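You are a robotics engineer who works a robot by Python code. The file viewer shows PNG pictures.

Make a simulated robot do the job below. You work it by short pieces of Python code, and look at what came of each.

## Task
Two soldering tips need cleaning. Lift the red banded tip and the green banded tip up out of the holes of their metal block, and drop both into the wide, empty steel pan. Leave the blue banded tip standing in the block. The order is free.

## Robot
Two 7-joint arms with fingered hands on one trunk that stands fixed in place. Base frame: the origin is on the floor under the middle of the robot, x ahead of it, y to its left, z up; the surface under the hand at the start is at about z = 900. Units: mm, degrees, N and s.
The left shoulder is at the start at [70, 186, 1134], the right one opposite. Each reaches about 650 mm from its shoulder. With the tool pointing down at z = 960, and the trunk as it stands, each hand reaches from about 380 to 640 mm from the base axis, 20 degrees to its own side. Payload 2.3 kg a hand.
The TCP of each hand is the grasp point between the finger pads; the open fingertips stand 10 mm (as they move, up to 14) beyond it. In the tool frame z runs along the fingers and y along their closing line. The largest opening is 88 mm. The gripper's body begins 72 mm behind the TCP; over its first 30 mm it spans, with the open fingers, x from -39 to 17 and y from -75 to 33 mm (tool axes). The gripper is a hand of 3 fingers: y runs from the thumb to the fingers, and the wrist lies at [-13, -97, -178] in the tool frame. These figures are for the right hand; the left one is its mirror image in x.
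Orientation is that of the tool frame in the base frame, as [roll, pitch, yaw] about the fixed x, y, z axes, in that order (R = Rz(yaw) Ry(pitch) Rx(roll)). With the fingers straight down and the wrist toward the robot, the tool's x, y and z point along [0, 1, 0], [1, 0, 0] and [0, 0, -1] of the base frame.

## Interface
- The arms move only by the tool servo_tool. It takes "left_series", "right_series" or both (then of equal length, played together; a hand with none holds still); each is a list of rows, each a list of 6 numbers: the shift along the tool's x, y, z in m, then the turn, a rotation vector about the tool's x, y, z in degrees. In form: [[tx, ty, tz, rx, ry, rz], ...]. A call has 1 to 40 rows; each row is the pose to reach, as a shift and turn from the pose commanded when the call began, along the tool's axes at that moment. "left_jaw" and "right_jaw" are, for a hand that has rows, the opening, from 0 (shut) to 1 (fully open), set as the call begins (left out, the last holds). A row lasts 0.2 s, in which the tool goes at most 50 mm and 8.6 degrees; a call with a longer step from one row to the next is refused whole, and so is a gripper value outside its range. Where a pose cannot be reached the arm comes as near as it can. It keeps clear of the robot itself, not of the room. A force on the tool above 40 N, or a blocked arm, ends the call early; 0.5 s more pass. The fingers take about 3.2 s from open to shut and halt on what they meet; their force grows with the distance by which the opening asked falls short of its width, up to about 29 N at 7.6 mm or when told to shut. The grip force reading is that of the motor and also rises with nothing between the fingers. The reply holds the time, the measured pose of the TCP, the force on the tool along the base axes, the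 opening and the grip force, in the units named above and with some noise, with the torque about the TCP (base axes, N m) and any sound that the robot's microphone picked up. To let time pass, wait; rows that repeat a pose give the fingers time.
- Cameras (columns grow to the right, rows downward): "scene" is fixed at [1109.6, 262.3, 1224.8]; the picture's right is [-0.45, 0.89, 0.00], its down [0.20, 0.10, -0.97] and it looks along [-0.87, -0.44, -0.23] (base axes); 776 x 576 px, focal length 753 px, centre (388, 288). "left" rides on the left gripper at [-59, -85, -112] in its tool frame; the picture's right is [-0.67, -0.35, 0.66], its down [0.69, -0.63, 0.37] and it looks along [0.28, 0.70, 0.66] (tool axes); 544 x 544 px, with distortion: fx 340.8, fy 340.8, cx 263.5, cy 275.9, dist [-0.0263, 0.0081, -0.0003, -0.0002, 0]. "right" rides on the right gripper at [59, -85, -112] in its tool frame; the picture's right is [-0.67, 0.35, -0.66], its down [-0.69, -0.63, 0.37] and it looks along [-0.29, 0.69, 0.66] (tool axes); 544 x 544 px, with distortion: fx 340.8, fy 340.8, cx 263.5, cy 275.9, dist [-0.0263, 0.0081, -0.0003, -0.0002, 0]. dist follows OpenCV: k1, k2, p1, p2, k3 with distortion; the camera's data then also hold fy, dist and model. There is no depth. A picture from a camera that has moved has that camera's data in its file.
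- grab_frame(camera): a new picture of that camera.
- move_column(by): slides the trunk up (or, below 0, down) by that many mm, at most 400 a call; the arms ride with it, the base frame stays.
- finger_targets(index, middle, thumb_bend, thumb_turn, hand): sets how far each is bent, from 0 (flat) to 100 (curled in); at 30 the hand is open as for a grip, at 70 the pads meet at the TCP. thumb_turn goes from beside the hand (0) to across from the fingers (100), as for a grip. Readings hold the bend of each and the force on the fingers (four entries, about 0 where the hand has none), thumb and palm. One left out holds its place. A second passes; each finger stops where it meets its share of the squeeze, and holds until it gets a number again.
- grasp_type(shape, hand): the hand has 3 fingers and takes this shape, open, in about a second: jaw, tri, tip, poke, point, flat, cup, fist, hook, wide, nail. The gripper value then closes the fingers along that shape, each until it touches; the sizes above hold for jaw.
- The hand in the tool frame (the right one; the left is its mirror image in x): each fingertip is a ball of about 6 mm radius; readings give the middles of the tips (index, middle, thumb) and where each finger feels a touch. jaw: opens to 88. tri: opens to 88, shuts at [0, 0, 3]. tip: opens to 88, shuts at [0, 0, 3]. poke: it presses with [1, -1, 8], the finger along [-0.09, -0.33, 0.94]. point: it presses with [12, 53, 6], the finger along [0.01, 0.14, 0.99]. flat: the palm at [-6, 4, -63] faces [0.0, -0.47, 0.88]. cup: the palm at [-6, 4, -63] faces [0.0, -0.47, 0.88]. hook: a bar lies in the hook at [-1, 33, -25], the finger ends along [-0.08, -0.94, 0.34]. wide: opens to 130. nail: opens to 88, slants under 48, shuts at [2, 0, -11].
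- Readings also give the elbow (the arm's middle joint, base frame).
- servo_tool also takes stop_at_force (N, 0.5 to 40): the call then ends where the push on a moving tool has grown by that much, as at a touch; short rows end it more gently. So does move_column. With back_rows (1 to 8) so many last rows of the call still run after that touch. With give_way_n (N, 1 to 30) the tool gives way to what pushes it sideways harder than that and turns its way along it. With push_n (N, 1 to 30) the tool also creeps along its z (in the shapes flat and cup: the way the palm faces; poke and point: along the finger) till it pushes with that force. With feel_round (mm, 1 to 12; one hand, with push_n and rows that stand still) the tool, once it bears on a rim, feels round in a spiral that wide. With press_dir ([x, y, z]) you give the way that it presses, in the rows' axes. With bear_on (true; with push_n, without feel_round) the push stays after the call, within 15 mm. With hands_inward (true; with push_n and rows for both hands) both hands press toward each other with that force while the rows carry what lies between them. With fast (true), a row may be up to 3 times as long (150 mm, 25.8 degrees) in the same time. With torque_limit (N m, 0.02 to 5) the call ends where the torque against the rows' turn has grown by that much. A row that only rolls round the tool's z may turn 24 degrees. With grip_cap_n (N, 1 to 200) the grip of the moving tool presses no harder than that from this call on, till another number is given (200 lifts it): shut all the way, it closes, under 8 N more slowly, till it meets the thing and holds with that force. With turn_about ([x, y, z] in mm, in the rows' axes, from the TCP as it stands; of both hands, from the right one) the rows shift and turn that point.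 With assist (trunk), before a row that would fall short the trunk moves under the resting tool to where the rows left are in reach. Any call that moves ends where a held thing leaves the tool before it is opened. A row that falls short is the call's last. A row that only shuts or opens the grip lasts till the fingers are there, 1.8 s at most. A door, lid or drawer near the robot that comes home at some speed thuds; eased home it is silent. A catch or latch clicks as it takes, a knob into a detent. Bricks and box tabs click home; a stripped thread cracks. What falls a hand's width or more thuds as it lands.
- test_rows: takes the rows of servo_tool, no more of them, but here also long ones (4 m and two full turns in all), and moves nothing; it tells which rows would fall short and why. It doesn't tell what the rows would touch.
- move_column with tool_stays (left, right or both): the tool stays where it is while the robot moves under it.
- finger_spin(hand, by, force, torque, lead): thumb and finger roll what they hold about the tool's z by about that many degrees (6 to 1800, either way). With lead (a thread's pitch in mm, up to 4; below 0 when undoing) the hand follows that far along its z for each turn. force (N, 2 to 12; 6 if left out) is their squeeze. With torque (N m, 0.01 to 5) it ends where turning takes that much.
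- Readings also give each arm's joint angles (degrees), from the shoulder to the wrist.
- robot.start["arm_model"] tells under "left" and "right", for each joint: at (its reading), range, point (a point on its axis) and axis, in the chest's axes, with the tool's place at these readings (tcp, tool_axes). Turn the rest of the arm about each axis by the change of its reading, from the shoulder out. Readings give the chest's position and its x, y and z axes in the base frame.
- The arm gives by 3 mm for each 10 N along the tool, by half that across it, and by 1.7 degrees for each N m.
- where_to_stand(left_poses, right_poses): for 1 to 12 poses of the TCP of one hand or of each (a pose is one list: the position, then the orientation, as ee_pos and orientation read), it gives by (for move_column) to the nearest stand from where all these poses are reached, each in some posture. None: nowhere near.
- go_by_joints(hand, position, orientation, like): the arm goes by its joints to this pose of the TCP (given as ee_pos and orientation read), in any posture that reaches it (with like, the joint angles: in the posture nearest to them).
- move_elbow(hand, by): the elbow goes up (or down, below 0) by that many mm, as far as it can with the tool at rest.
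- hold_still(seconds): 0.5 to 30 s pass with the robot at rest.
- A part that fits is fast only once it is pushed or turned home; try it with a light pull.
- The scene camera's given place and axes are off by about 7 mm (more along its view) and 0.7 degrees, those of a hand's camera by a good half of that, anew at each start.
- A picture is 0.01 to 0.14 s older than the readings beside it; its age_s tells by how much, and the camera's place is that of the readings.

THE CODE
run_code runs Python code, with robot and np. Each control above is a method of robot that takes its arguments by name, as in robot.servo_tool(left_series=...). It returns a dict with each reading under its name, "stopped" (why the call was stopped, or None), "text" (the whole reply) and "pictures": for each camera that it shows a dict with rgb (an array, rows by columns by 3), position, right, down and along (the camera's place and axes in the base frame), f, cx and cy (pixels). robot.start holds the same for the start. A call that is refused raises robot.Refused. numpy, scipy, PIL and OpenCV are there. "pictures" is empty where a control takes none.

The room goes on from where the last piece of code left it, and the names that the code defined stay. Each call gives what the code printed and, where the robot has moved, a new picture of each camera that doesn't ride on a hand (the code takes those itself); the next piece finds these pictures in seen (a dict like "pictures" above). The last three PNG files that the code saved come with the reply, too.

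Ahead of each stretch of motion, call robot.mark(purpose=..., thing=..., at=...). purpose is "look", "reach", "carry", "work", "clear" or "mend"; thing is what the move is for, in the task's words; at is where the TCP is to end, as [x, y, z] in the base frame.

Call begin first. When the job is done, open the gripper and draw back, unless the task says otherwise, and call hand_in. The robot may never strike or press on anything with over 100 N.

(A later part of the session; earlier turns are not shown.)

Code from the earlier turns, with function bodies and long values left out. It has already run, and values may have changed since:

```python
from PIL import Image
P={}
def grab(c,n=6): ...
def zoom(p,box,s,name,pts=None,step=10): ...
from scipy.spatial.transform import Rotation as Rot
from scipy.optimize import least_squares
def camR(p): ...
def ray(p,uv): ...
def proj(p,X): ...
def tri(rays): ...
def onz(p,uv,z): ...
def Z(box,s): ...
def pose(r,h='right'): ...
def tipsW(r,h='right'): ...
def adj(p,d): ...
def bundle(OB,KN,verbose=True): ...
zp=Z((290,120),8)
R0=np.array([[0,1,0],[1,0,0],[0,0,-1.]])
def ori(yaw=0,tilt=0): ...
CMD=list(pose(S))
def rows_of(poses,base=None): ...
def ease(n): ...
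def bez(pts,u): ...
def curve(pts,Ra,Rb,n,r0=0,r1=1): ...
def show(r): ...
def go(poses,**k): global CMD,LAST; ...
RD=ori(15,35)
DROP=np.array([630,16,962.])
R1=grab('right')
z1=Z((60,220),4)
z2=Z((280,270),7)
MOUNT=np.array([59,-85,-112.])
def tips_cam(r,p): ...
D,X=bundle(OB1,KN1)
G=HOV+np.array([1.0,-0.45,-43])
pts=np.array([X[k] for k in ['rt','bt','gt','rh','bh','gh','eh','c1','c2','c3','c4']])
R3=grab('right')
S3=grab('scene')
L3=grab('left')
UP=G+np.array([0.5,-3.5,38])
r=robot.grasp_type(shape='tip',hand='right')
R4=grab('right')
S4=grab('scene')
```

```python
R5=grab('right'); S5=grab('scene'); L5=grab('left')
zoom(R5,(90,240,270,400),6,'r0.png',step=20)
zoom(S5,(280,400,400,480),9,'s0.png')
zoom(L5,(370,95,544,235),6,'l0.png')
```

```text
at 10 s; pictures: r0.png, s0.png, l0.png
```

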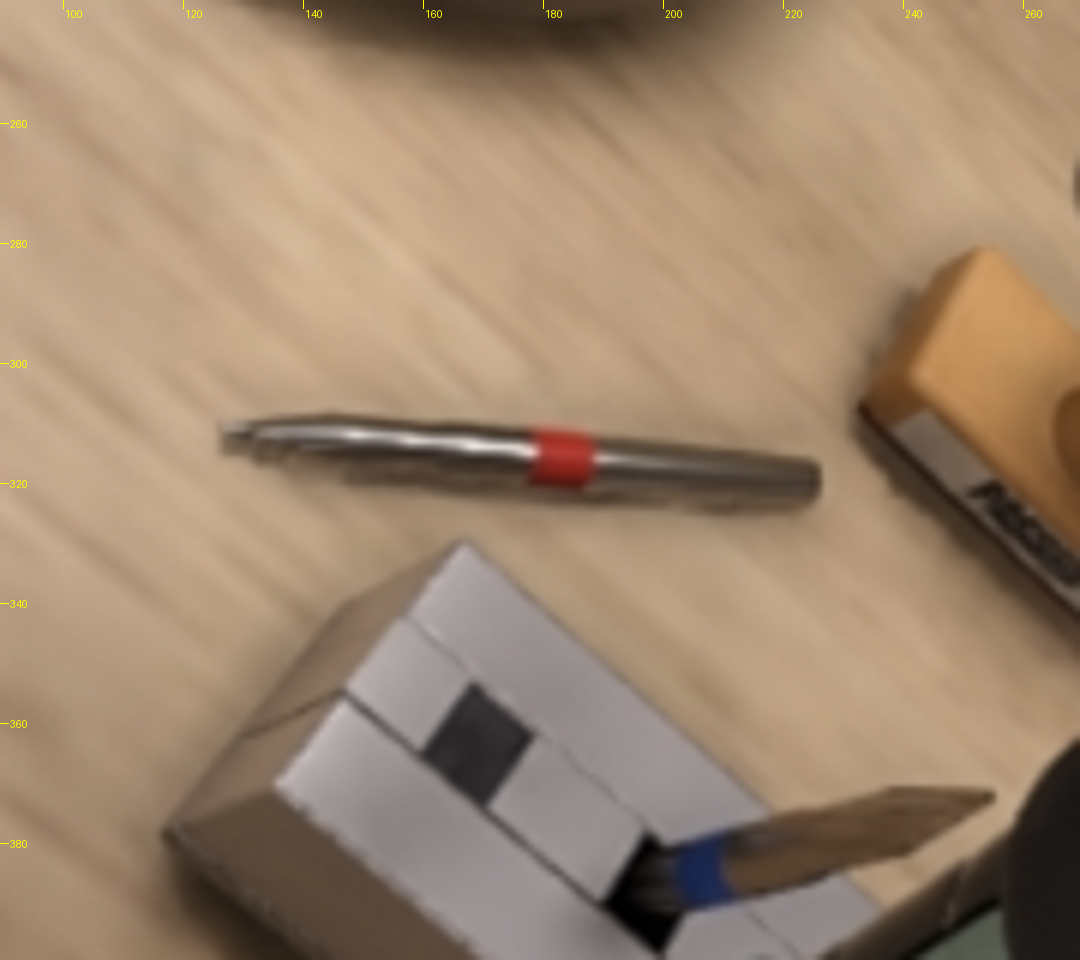

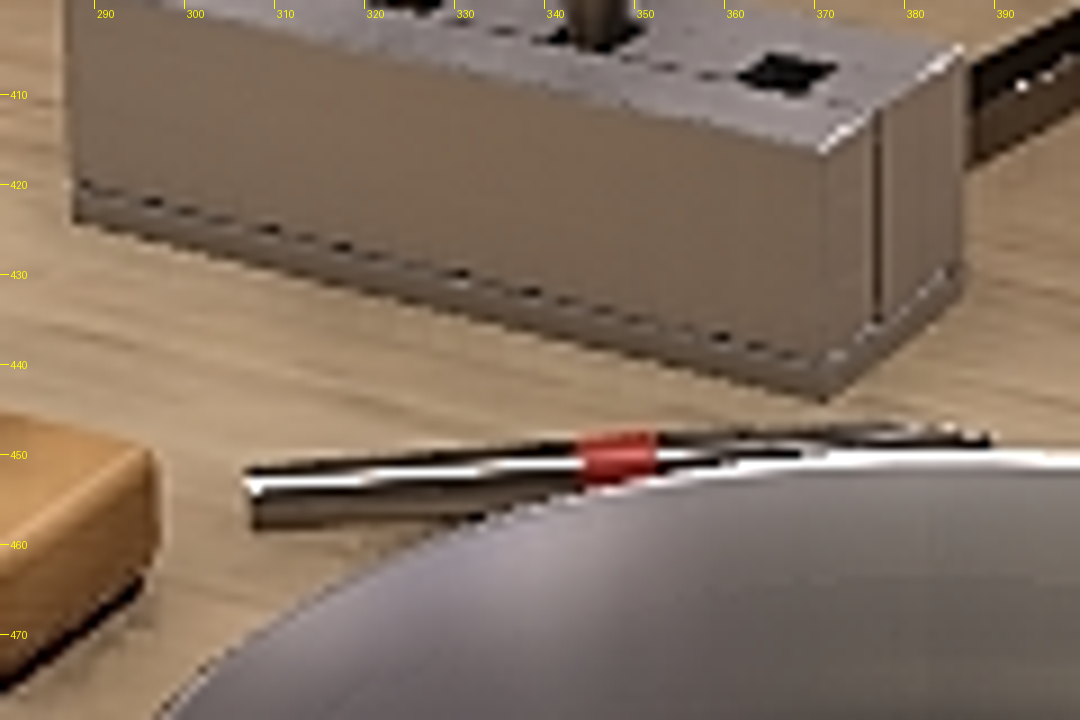

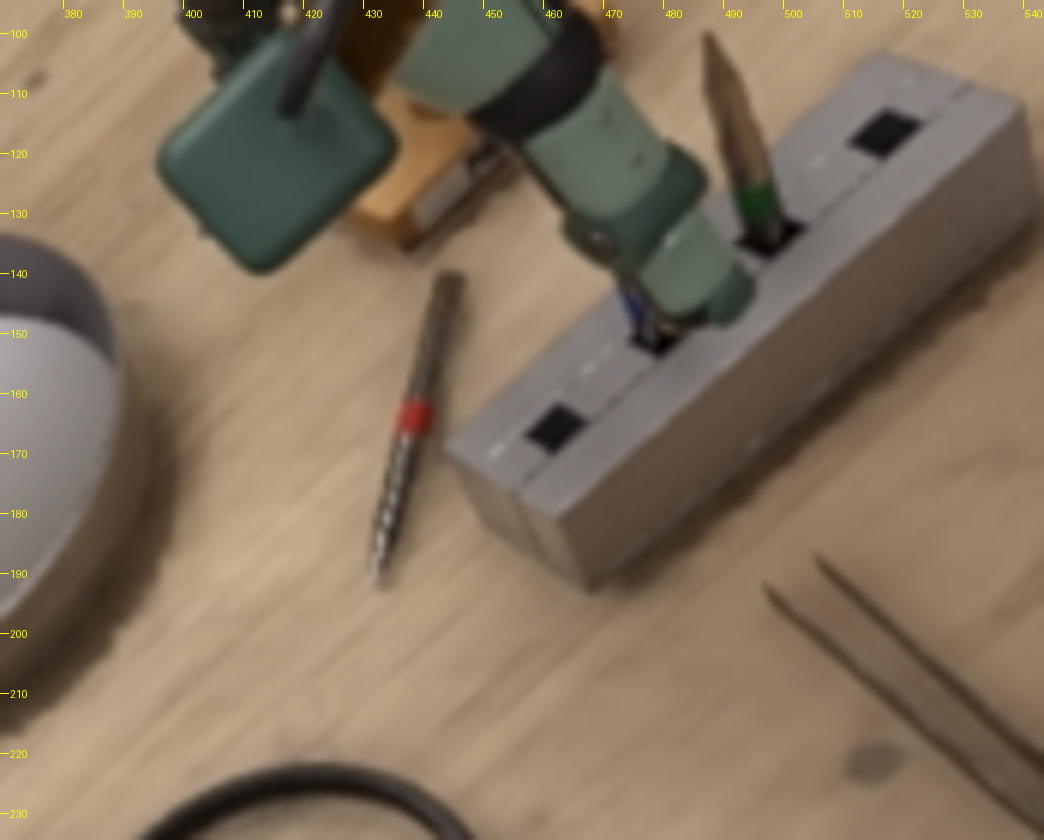

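```python
rc=adj(R5,D['right']); sc=adj(S5,D['scene']); lc=adj(L5,D['left'])
a=Z((90,240),6); b=Z((280,400),9); c=Z((370,95),6)
for n,(u,v,w) in dict(point=((220,429),(990,437),(377,585)),band=((563,457),(617,456),(415,417)),butt=((820,479),(249,498),(452,272))).items():
    print(n,tri([ray(rc,a(*u)),ray(sc,b(*v)),ray(lc,c(*w))]),onz(rc,a(*u),903.2),onz(sc,b(*v),903.2))
for n,(u,v,w) in dict(c1=((465,537),(820,153),(443,448)),c2=((275,785),(963,46),(556,518)),rh=((478,743),(787,73),(556,429))).items():
    print(n,tri([ray(rc,a(*u)),ray(sc,b(*v)),ray(lc,c(*w))]),X[n])
print('stamp corner',onz(rc,a(858,412),900))
print('gt',tri([ray(lc,c(708,32)),ray(sc,z2(316,556))]), X['gt'])
print('gh',onz(lc,c(771,237),929.7),X['gh'],'eh',onz(lc,c(886,132),929.7),X['eh'],'rh',onz(lc,c(556,429),929.7))
rim=[(sc,u) for u in [(290.3,497),(477.5,497),(385,449.7),(385,545.5)]]+[(adj(P['left'],D['left']),zp(*a)) for a in [(119,580),(610,116),(798,310),(330,783),(300,243),(620,645)]]+[(adj(R1,D['right']),z1(570,74))]
s=least_squares(lambda x:[np.linalg.norm(onz(p,uv,x[2])[:2]-x[:2])-x[3] for p,uv in rim],[640,20,930,72]);print(s.x,s.fun); PAN=s.x
zoom(S5,(280,340,400,450),9,'s0.png',pts=proj(sc,pts))
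Image.fromarray(R5['rgb']).resize((1088,1088),Image.BICUBIC).save('r0.png')
```

```text
point (array([523.13, -37.69, 903.6 ]), [np.float64(0.7738214809447137), np.float64(0.2546186585256965), np.float64(0.5849150690023168)]) [523.5  -36.97 903.2 ] [522.39 -38.34 903.2 ]
band (array([547.53, -69.81, 905.35]), [np.float64(0.36333149961767575), np.float64(0.6640498963177164), np.float64(0.7370123586338223)]) [549.27 -70.24 903.2 ] [544.04 -71.16 903.2 ]
butt (array([ 571.12, -100.21,  904.38]), [np.float64(0.7509656258404563), np.float64(0.927576529586253), np.float64(0.6669643863656547)]) [ 572.9  -101.04  903.2 ] [ 569.64 -100.26  903.2 ]
c1 (array([517.99, -60.54, 929.09]), [np.float64(0.48310988853643844), np.float64(0.3342887092317147), np.float64(0.4447228672562)]) [515.88 -60.31 929.64]
c2 (array([486.37, -59.65, 929.69]), [np.float64(0.543338630367363), np.float64(0.2968282820430309), np.float64(0.39670278686001037)]) [484.56 -60.38 929.71]
rh (array([501.64, -73.58, 929.63]), [np.float64(0.4469275714000498), np.float64(0.19378922995451042), np.float64(0.35799349659171886)]) [500.26 -74.03 929.67]
stamp corner [ 588.28 -102.22  900.  ]
gt (array([ 500.63, -121.99,  982.99]), [np.float64(0.1938378709929341), np.float64(0.19383787099297678)]) [ 499.89 -122.17  983.62]
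gh [ 499.65 -121.42  929.7 ] [ 499.79 -122.19  929.68] eh [ 499.22 -145.96  929.7 ] [ 499.88 -146.23  929.62] rh [501.26 -73.75 929.7 ]
[642.42  17.5  930.87  72.35] [-1.09 -0.7  -0.26 -0.04 -0.35 -0.43 -0.19  0.42  1.51  0.24  0.9 ]
at 10 s; pictures: s0.png, r0.png
```

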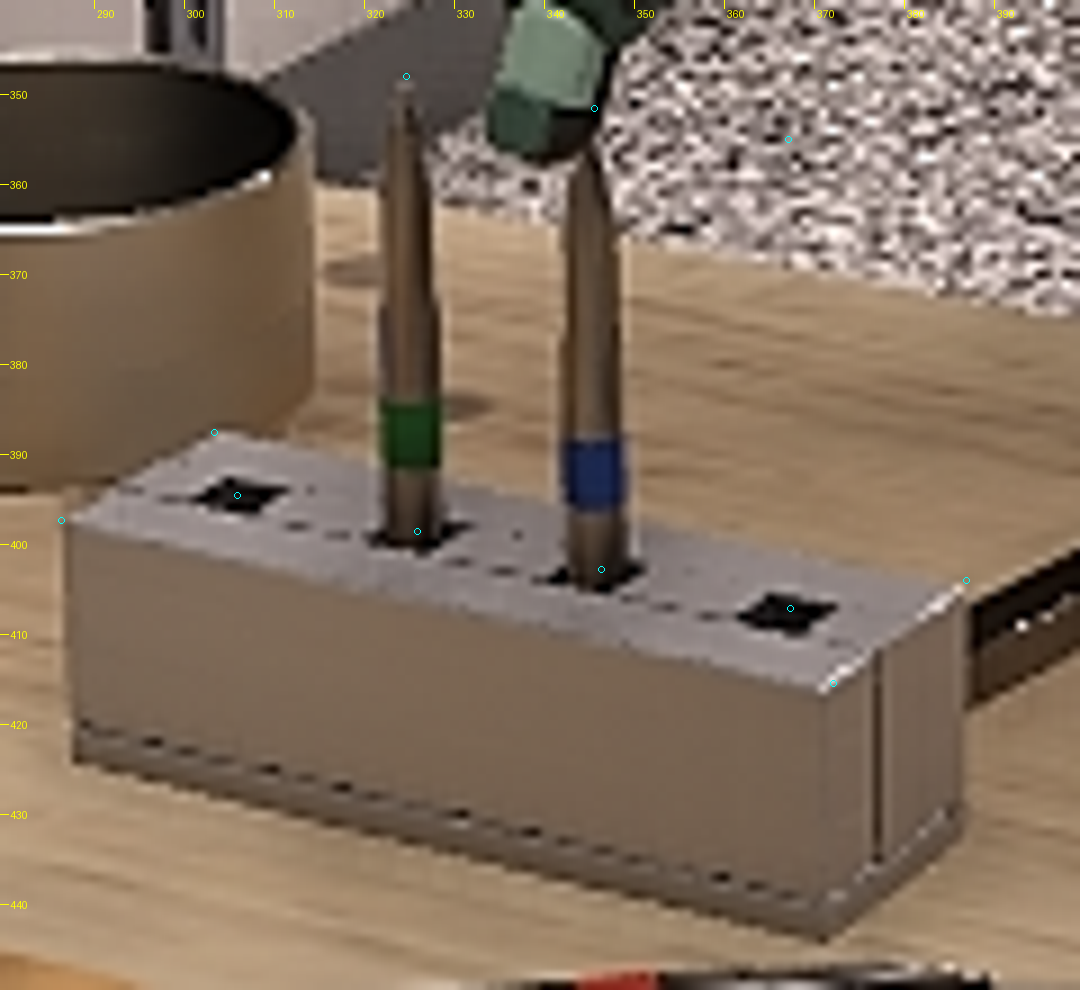

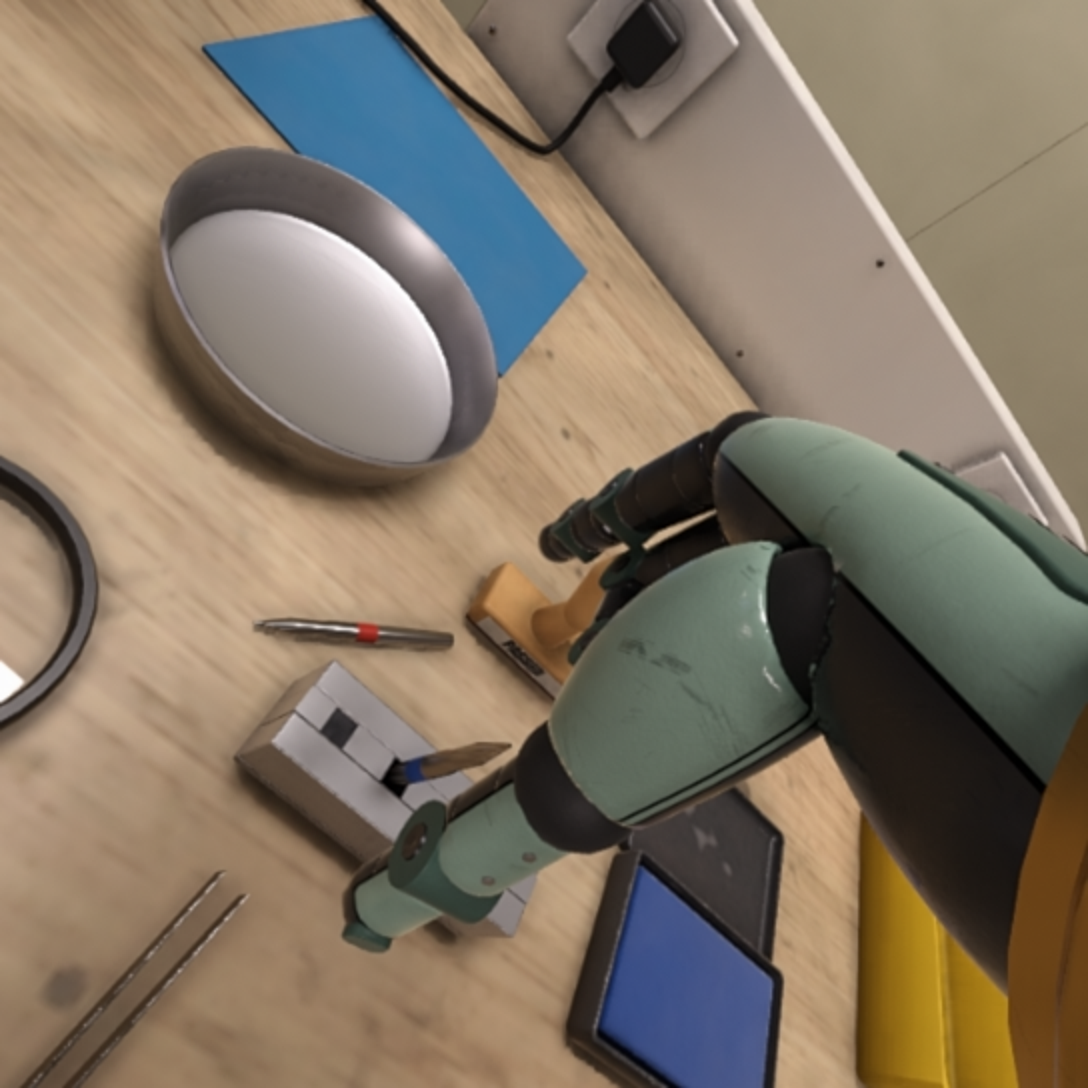

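```python
OFF=np.array([1.4,0.2,-0.8])
GG=np.array([500.4,-122.1,965.5])+OFF
robot.mark(purpose='reach',thing='green banded tip',at=(GG-OFF).tolist())
r=go(curve([CMD[0],[GG[0],GG[1],1008],[GG[0],GG[1],1005],GG],R0,R0,10),right_jaw=0.22)
R6=grab('right'); S6=grab('scene'); L6=grab('left'); H6=r
print(R6['position']-R0@MOUNT)
zoom(R6,(170,270,310,410),7,'r0.png',pts=proj(adj(R6,D['right']),np.r_[pts,tips_cam(r,R6)]),step=20)
zoom(S6,(290,330,370,410),12,'s0.png',pts=proj(adj(S6,D['scene']),np.r_[pts,tips_cam(r,R6)]))
```

```text
stopped None t 12.4
t: 12.4
right_ee_pos: [500.3, -122.1, 965.3]
right_orientation: [-179.9, -0.1, 90.0]
right_wrist_force: [0.9, -0.4, -0.1]
right_moment: [-0.01, 0.01, 0.02]
right_grip_width: 20.7
right_grasp_force: 0.1
right_shape: tip
right_bend: [61.0, 93.0, 61.0, 100.0]
right_finger forces: [0.1, 0.0, 0.0, 0.0, 0.0, 0.0]
right_fingertips: [[-1.2, 14.5, 3.1], [-7.3, -2.9, -40.1], [0.4, -16.1, 1.8]]
right_joint angles: [126.1, 21.0, 37.8, 94.5, -97.2, -37.8, 77.6]
right_elbow: [256.4, -256.8, 1249.7]
right joints allow a turn about the tool's z of: [80.0, -20.0]
trunk travel left (down, up): [-692.0, 148.0]
chest position: [5.5, 0.8, 1134.7]
[ 500.8 -120.5  966.5]
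at 12 s; pictures: scene, r0.png, s0.png
```

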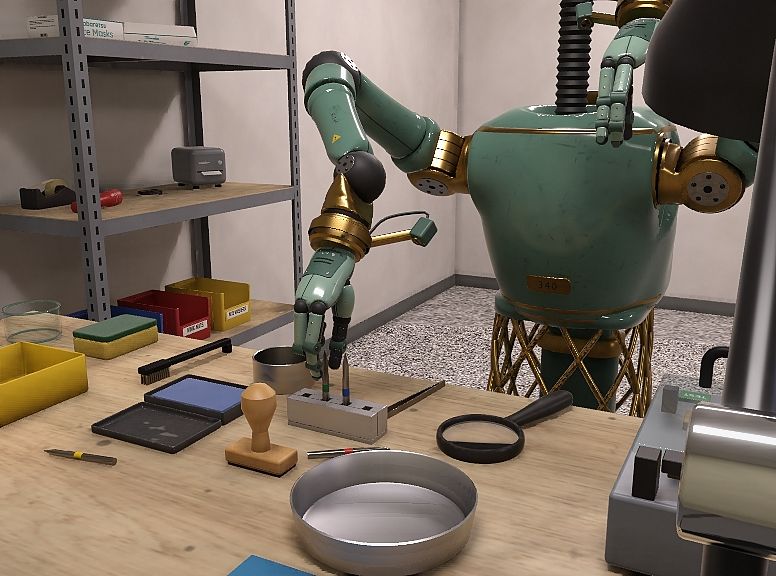

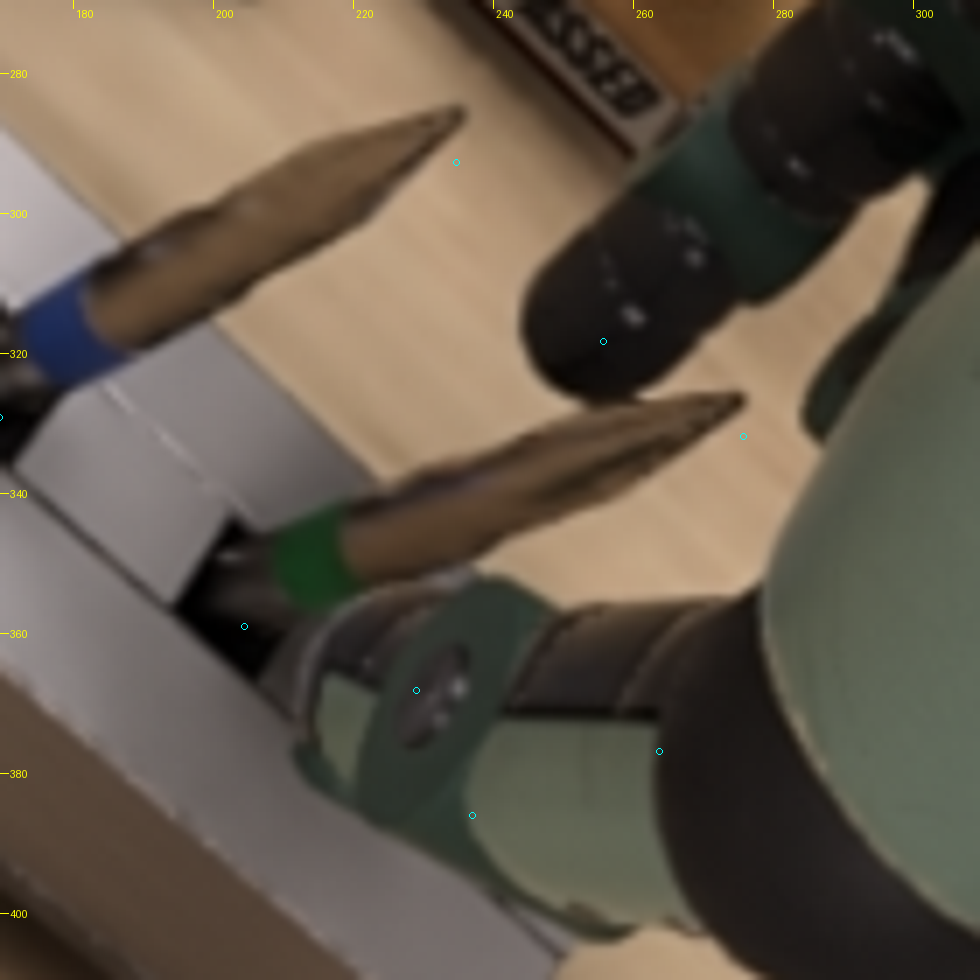

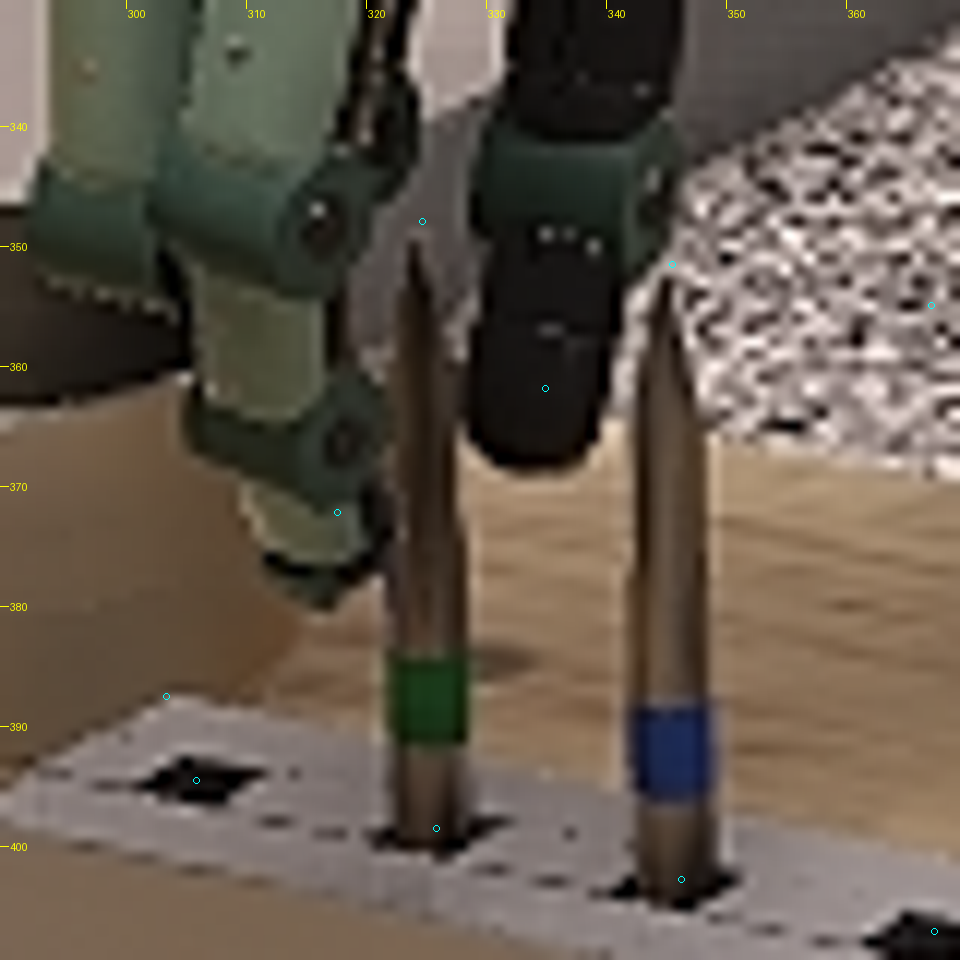

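```python
GG2=GG+[1.0,0,0]
r=go([(GG2,R0)]*4,right_jaw=0.0,grip_cap_n=6)
R7=grab('right'); S7=grab('scene')
zoom(R7,(170,270,310,410),7,'r0.png',step=20)
zoom(S7,(290,330,370,410),12,'s0.png')
```

```text
stopped None t 14.3
t: 14.3
right_ee_pos: [502.7, -121.9, 964.9]
right_orientation: [-179.9, -0.1, 90.0]
right_wrist_force: [0.0, -0.2, 0.5]
right_mean force: [0.04, -0.03, 0.26]
right_moment: [-0.02, 0.0, -0.02]
right_grip_width: 1.2
right_grasp_force: 6.0
right_shape: tip
right_bend: [67.0, 98.0, 69.0, 100.0]
right_finger forces: [5.6, 0.0, 0.1, 0.0, 5.6, 0.0]
right_fingertips: [[1.3, 7.1, 4.2], [-6.8, -3.2, -46.0], [0.3, -6.3, 1.9]]
right_touch: [[-0.6, 3.5, 4.1], -, [0.8, -3.1, 1.9]]
right_joint angles: [125.9, 20.8, 37.9, 93.9, -96.8, -37.7, 77.1]
right_elbow: [257.9, -253.1, 1247.4]
right joints allow a turn about the tool's z of: [80.0, -20.0]
trunk travel left (down, up): [-692.0, 148.0]
chest position: [5.3, 0.8, 1134.7]
at 14 s; pictures: scene, r0.png, s0.png
```

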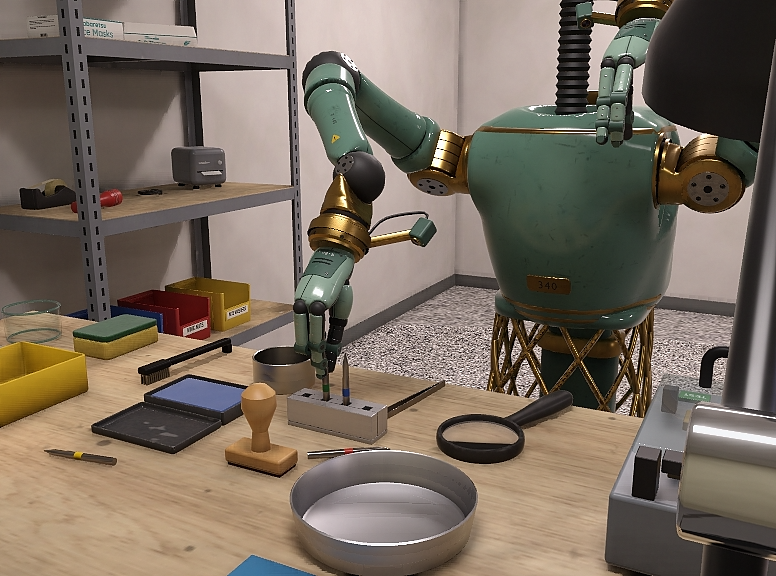

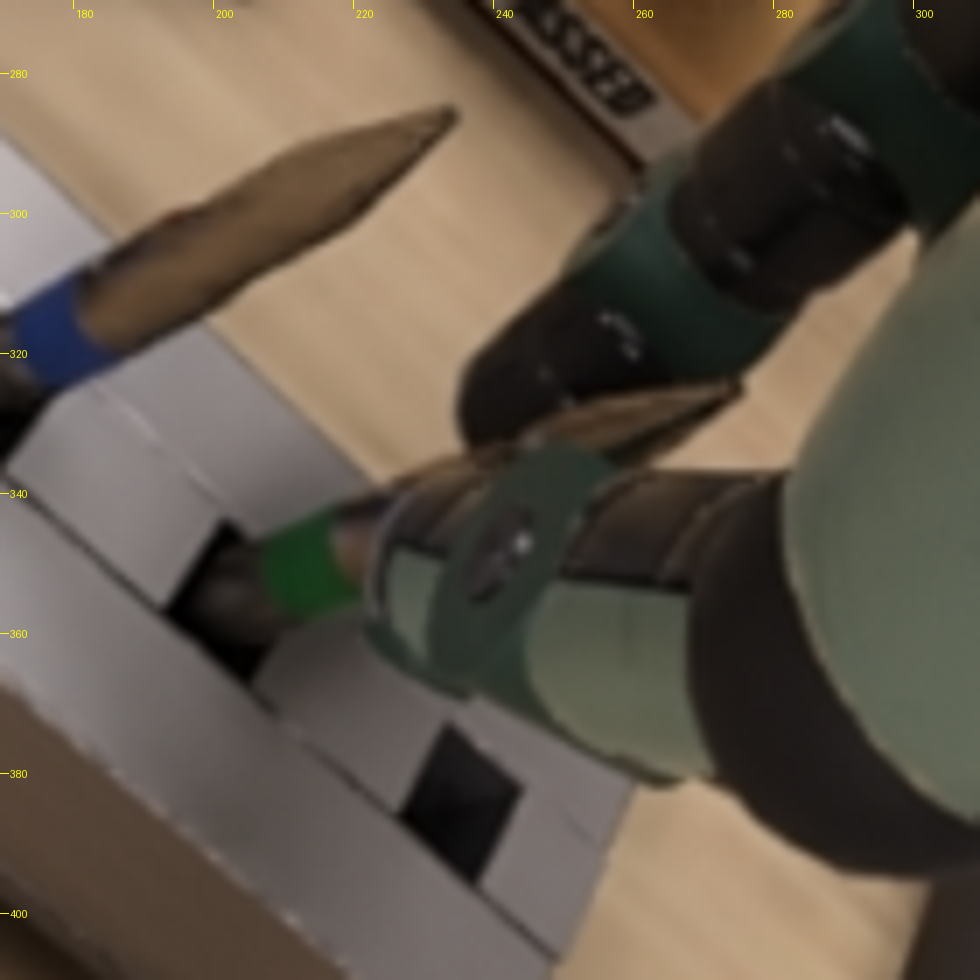

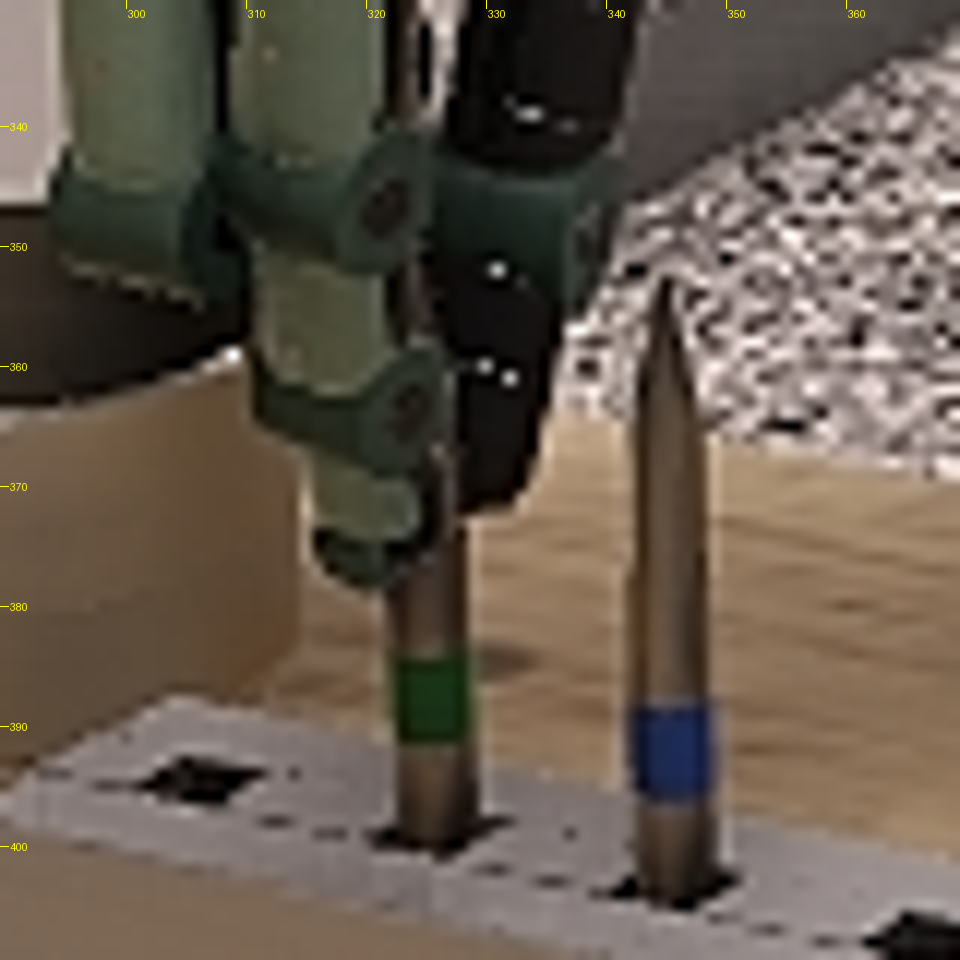

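```python
GU=GG2+[0,0,50]
robot.mark(purpose='carry',thing='green banded tip',at=DROP.tolist())
r=go(curve([GG2,GU],R0,R0,6))
R8=grab('right'); S8=grab('scene')
zoom(R8,(140,260,320,440),5,'r0.png',step=20)
zoom(S8,(280,290,400,430),7,'s0.png')
pc=curve([GU,GU+[55,0,25],[600,0,1040],[DROP[0],DROP[1],1020],DROP],R0,RD,13,0.1,0.9)
print(robot.test_rows(right_series=rows_of(pc))['text'])
for p,Q in pc: print(p,p+Q@[0,0,62],p+Q@[-39,-75,-72])
```

```text
stopped None t 15.8
t: 15.8
right_ee_pos: [501.2, -120.8, 1015.0]
right_orientation: [-179.8, -0.1, 90.0]
right_wrist_force: [-0.4, 0.4, -0.5]
right_moment: [-0.03, 0.0, -0.05]
right_grip_width: 1.3
right_grasp_force: 5.9
right_shape: tip
right_bend: [67.0, 100.0, 69.0, 100.0]
right_finger forces: [5.5, 0.0, 0.1, 0.0, 5.6, 0.1]
right_fingertips: [[1.3, 7.1, 4.2], [-7.1, -2.0, -49.0], [0.3, -6.3, 1.9]]
right_touch: [[0.2, 3.2, 2.9], -, [0.0, -3.0, 2.8]]
right_joint angles: [132.1, 22.2, 41.2, 92.1, -85.4, -43.1, 65.9]
right_elbow: [244.0, -257.8, 1267.5]
right joints allow a turn about the tool's z of: [80.0, -80.0]
trunk travel left (down, up): [-692.0, 148.0]
chest position: [5.4, 0.7, 1134.7]
every row is in reach
right fingertips at the last pose, as now bent (base frame): [[636.0, 19.0, 963.0], [601.0, 2.0, 1001.0], [624.0, 15.0, 956.0]]
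[ 505.9  -121.76 1016.09] [ 505.9  -121.76  954.09] [ 430.9  -160.76 1088.09]
[ 514.93 -119.74 1019.86] [ 514.93 -119.74  957.86] [ 439.93 -158.74 1091.86]
[ 528.42 -112.65 1024.7 ] [ 529.63 -112.49  962.71] [ 452.35 -152.45 1095.12]
[ 544.03  -99.11 1028.95] [549.46 -98.29 967.19] [ 464.51 -141.74 1093.67]
[ 560.18  -80.23 1031.52] [570.55 -78.48 970.42] [ 477.2  -126.26 1089.18]
[ 576.2   -58.   1031.73] [591.87 -55.06 971.81] [ 490.23 -107.8  1081.31]
[ 591.74  -34.63 1028.8 ] [612.68 -30.28 970.6 ] [ 503.6   -88.31 1069.79]
[ 606.36  -12.67 1021.53] [632.19  -6.79 965.48] [ 517.02  -70.07 1053.98]
[ 618.78    4.37 1008.39] [648.84  11.78 954.67] [ 529.13  -56.37 1032.95]
[626.46  13.06 990.92] [659.88  21.86 939.45] [ 537.13  -50.43 1008.79]
[629.34  15.56 975.38] [663.69  24.76 924.6 ] [540.2  -48.7  991.34]
[629.96  15.98 965.4 ] [664.31  25.18 914.62] [540.82 -48.28 981.36]
[630.  16. 962.] [664.35  25.2  911.21] [540.86 -48.26 977.96]
at 16 s; pictures: scene, r0.png, s0.png
```

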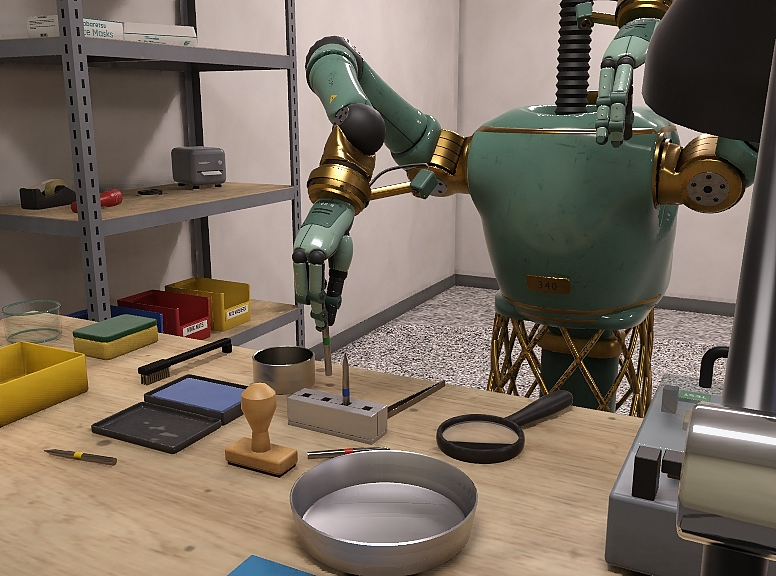

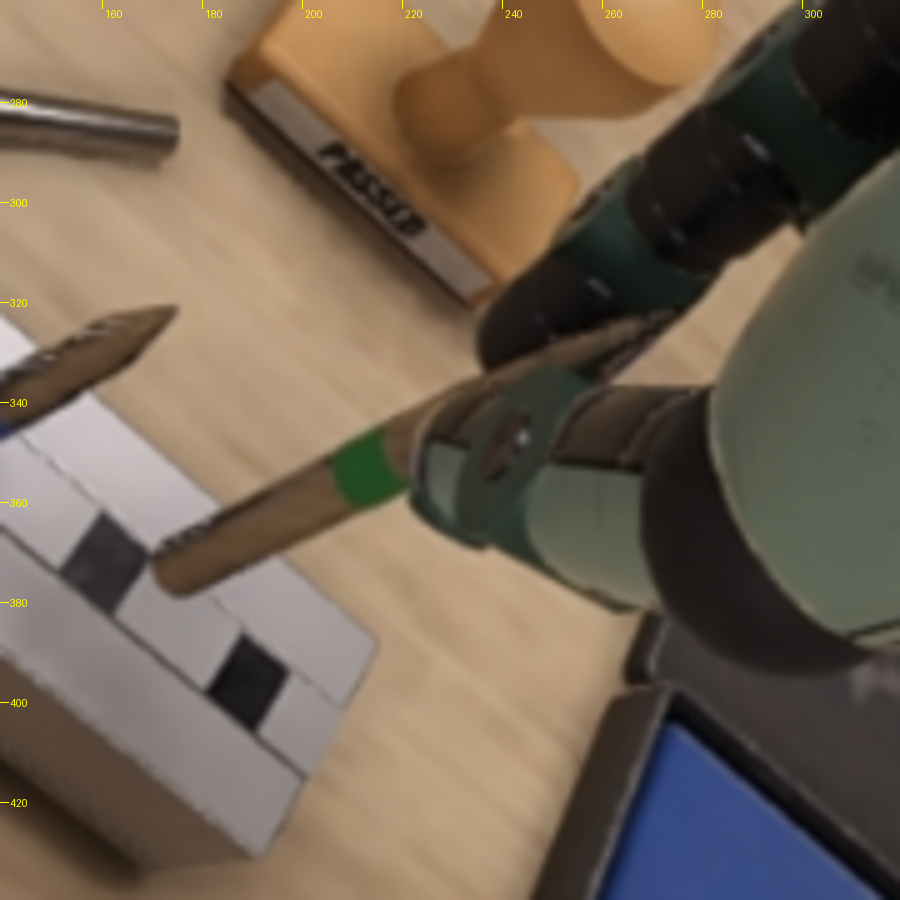

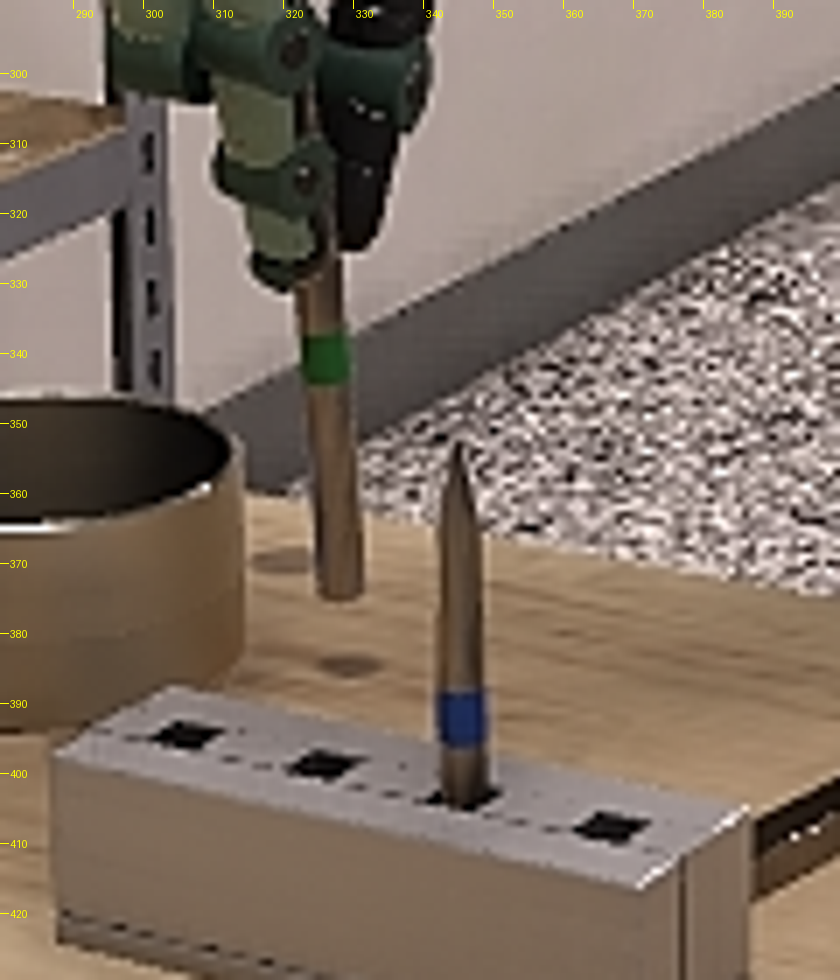

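```python
DROP=np.array([632,17,963.])
pc=curve([GU,GU+[55,0,30],[600,0,1045],[DROP[0],DROP[1],1020],DROP],R0,RD,13,0.1,0.9)
robot.mark(purpose='carry',thing='green banded tip',at=DROP.tolist())
r=go(pc)
R9=grab('right'); S9=grab('scene'); L9=grab('left')
Image.fromarray(R9['rgb']).save('r0.png')
zoom(L9,(280,80,544,260),4,'l0.png',step=20)
```

```text
stopped None t 19.4
t: 19.4
right_ee_pos: [630.9, 17.0, 963.3]
right_orientation: [144.9, -0.1, 105.2]
right_wrist_force: [0.3, -0.1, 0.0]
right_moment: [-0.03, -0.01, 0.0]
right_grip_width: 3.9
right_grasp_force: 6.0
right_shape: tip
right_bend: [70.0, 100.0, 69.0, 100.0]
right_finger forces: [5.8, 0.0, 0.1, 0.1, 5.7, 0.0]
right_fingertips: [[1.2, 6.7, 3.7], [-7.1, -2.0, -49.0], [0.7, -6.7, 2.4]]
right_touch: [[1.1, 2.7, 3.5], -, [1.2, -2.4, 3.3]]
right_joint angles: [95.1, -1.7, 49.1, 51.3, -161.7, -27.3, 115.1]
right_elbow: [300.2, -162.3, 1140.6]
right joints allow a turn about the tool's z of: [40.0, -40.0]
trunk travel left (down, up): [-692.0, 148.0]
chest position: [5.5, 2.2, 1136.1]
at 19 s; pictures: scene, r0.png, l0.png
```

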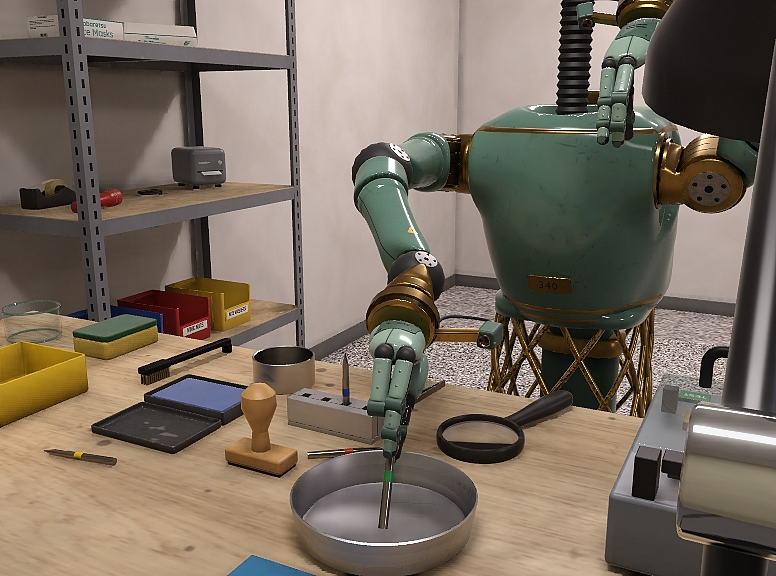

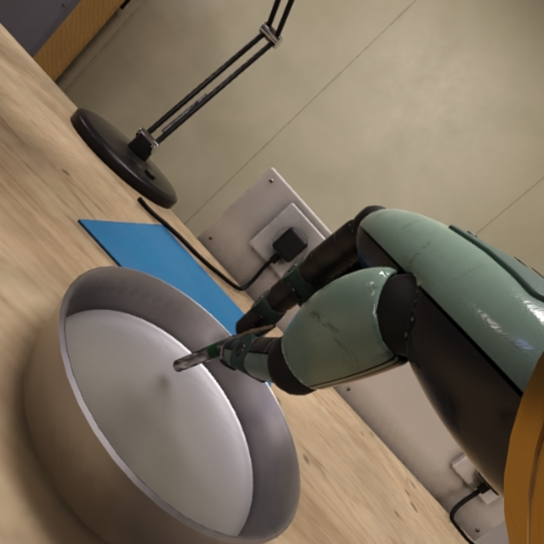

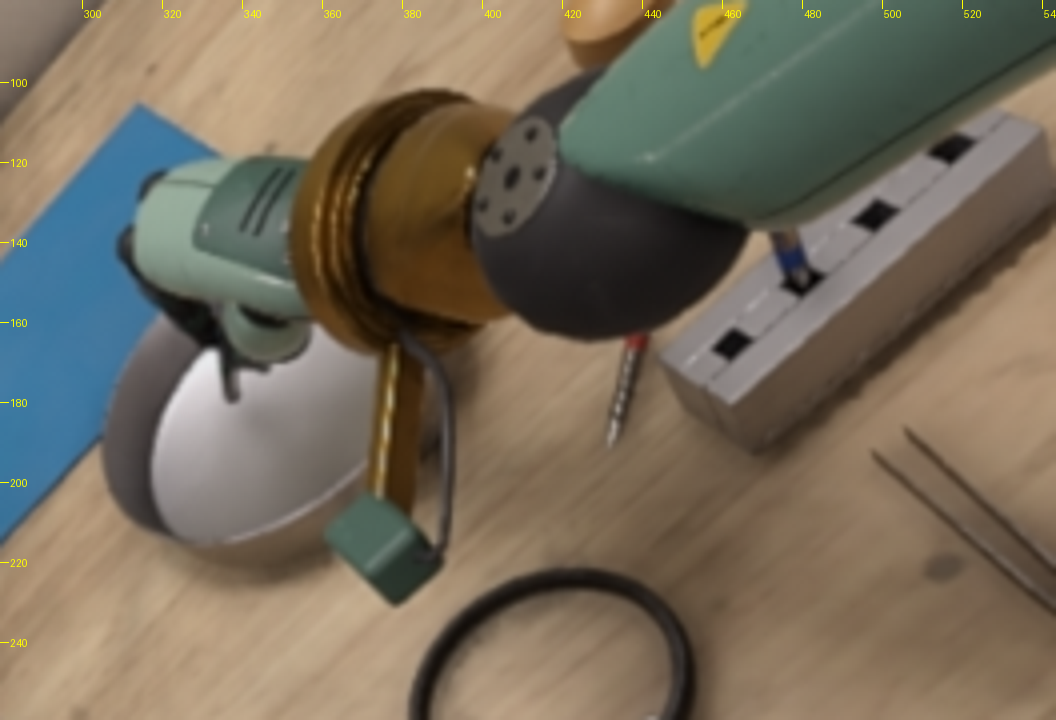

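```python
robot.mark(purpose='clear',thing='green banded tip',at=DROP.tolist())
r=go([(DROP,RD)],right_jaw=0.45)
R9=grab('right'); S9=grab('scene')
Image.fromarray(R9['rgb']).save('r0.png')
zoom(S9,(280,380,490,576),4,'s0.png',step=20)
```

```text
stopped None t 21.0
t: 21.0
right_ee_pos: [630.9, 17.0, 963.2]
right_orientation: [144.9, -0.1, 105.2]
right_wrist_force: [0.6, -0.5, 0.5]
right_mean force: [-0.14, 0.04, 0.0]
right_moment: [-0.01, 0.0, -0.01]
right_grip_width: 38.9
right_grasp_force: 0.0
right_shape: tip
right_bend: [52.0, 93.0, 52.0, 100.0]
right_finger forces: [0.1, 0.1, 0.1, 0.1, 0.1, 0.1]
right_fingertips: [[0.1, 24.6, 3.2], [-6.9, -3.7, -39.0], [-0.5, -26.5, 2.7]]
right_joint angles: [95.1, -1.7, 49.1, 51.2, -161.6, -27.3, 115.1]
right_elbow: [300.2, -162.3, 1140.6]
right joints allow a turn about the tool's z of: [40.0, -40.0]
trunk travel left (down, up): [-692.0, 148.0]
chest position: [5.4, 2.2, 1136.1]
at 21 s; pictures: scene, r0.png, s0.png
```

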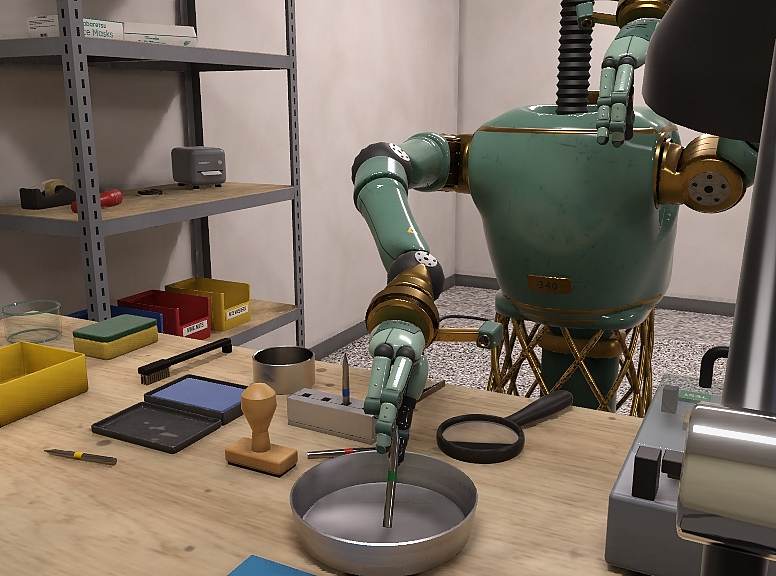

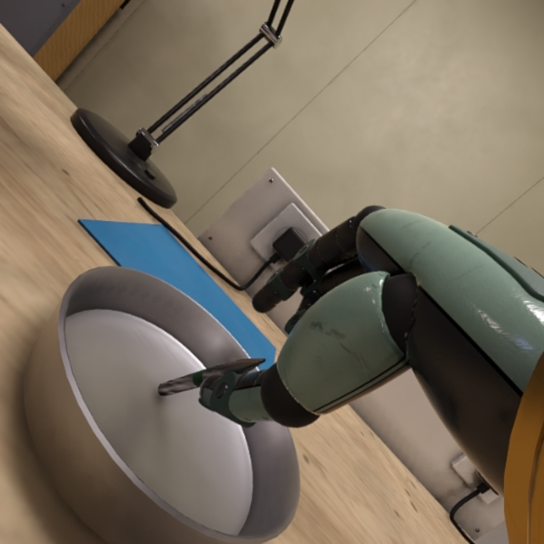

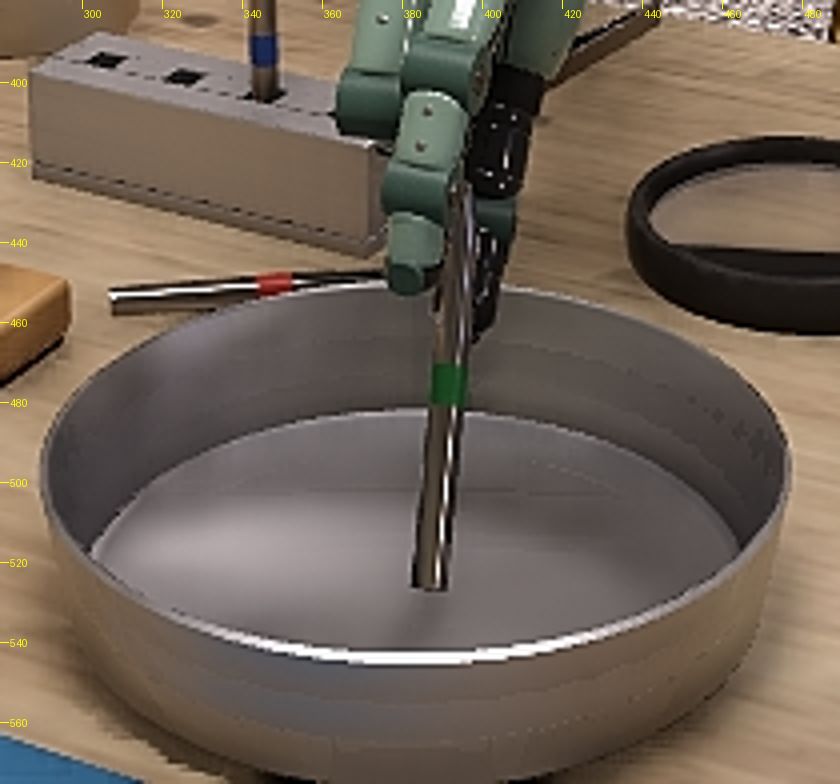

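```python
def ori3(yaw,tilt,roll): return Rot.from_euler('z',yaw,degrees=True).as_matrix()@Rot.from_euler('x',-roll,degrees=True).as_matrix()@Rot.from_euler('y',-tilt,degrees=True).as_matrix()@R0
ROD=np.array([551,-72.6,900.]); BLUE=np.array([501.8,-98,984])
print(onz(adj(S9,D['scene']),(387,526),904))
for yaw,roll in [(25,22),(20,20),(30,25),(37,25)]:
    Q=ori3(yaw,0,roll); T=ROD-Q@[2,0,-4]
    HV=np.array([560,-48,980.])
    pp=curve([DROP,[605,8,988],HV],RD,Q,11,0.1,1)+curve([HV,T],Q,Q,6)
    print(yaw,roll,'blue in tool',Q.T@(BLUE-T),'wrist',T+Q@[-13,-97,-178],'cam',T+Q@MOUNT)
    print(robot.test_rows(right_series=rows_of(pp))['text'])
```

```text
[645.03  21.65 904.  ]
25 22 blue in tool [-31.53 -55.32 -81.05] wrist [ 441.42  -67.12 1066.95] cam [434.53 -23.96 978.78]
every row is in reach
right fingertips at the last pose, as now bent (base frame): [[574.0, -66.0, 894.0], [544.0, -69.0, 937.0], [527.0, -88.0, 894.0]]
20 20 blue in tool [-33.35 -54.92 -80.53] wrist [ 444.32  -63.1  1068.64] cam [440.17 -16.63 981.99]
every row is in reach
right fingertips at the last pose, as now bent (base frame): [[574.0, -68.0, 894.0], [545.0, -70.0, 937.0], [525.0, -86.0, 894.0]]
30 25 blue in tool [-31.14 -55.31 -81.23] wrist [ 437.03  -69.19 1064.04] cam [428.74 -30.83 973.79]
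every row is in reach
right fingertips at the last pose, as now bent (base frame): [[573.0, -64.0, 895.0], [543.0, -68.0, 936.0], [528.0, -90.0, 894.0]]
37 25 blue in tool [-25.05 -54.58 -84.07] wrist [ 437.46  -83.11 1064.04] cam [424.56 -46.05 973.79]
every row is in reach
right fingertips at the last pose, as now bent (base frame): [[572.0, -61.0, 894.0], [543.0, -69.0, 936.0], [531.0, -92.0, 894.0]]
at 21 s; pictures: scene
```

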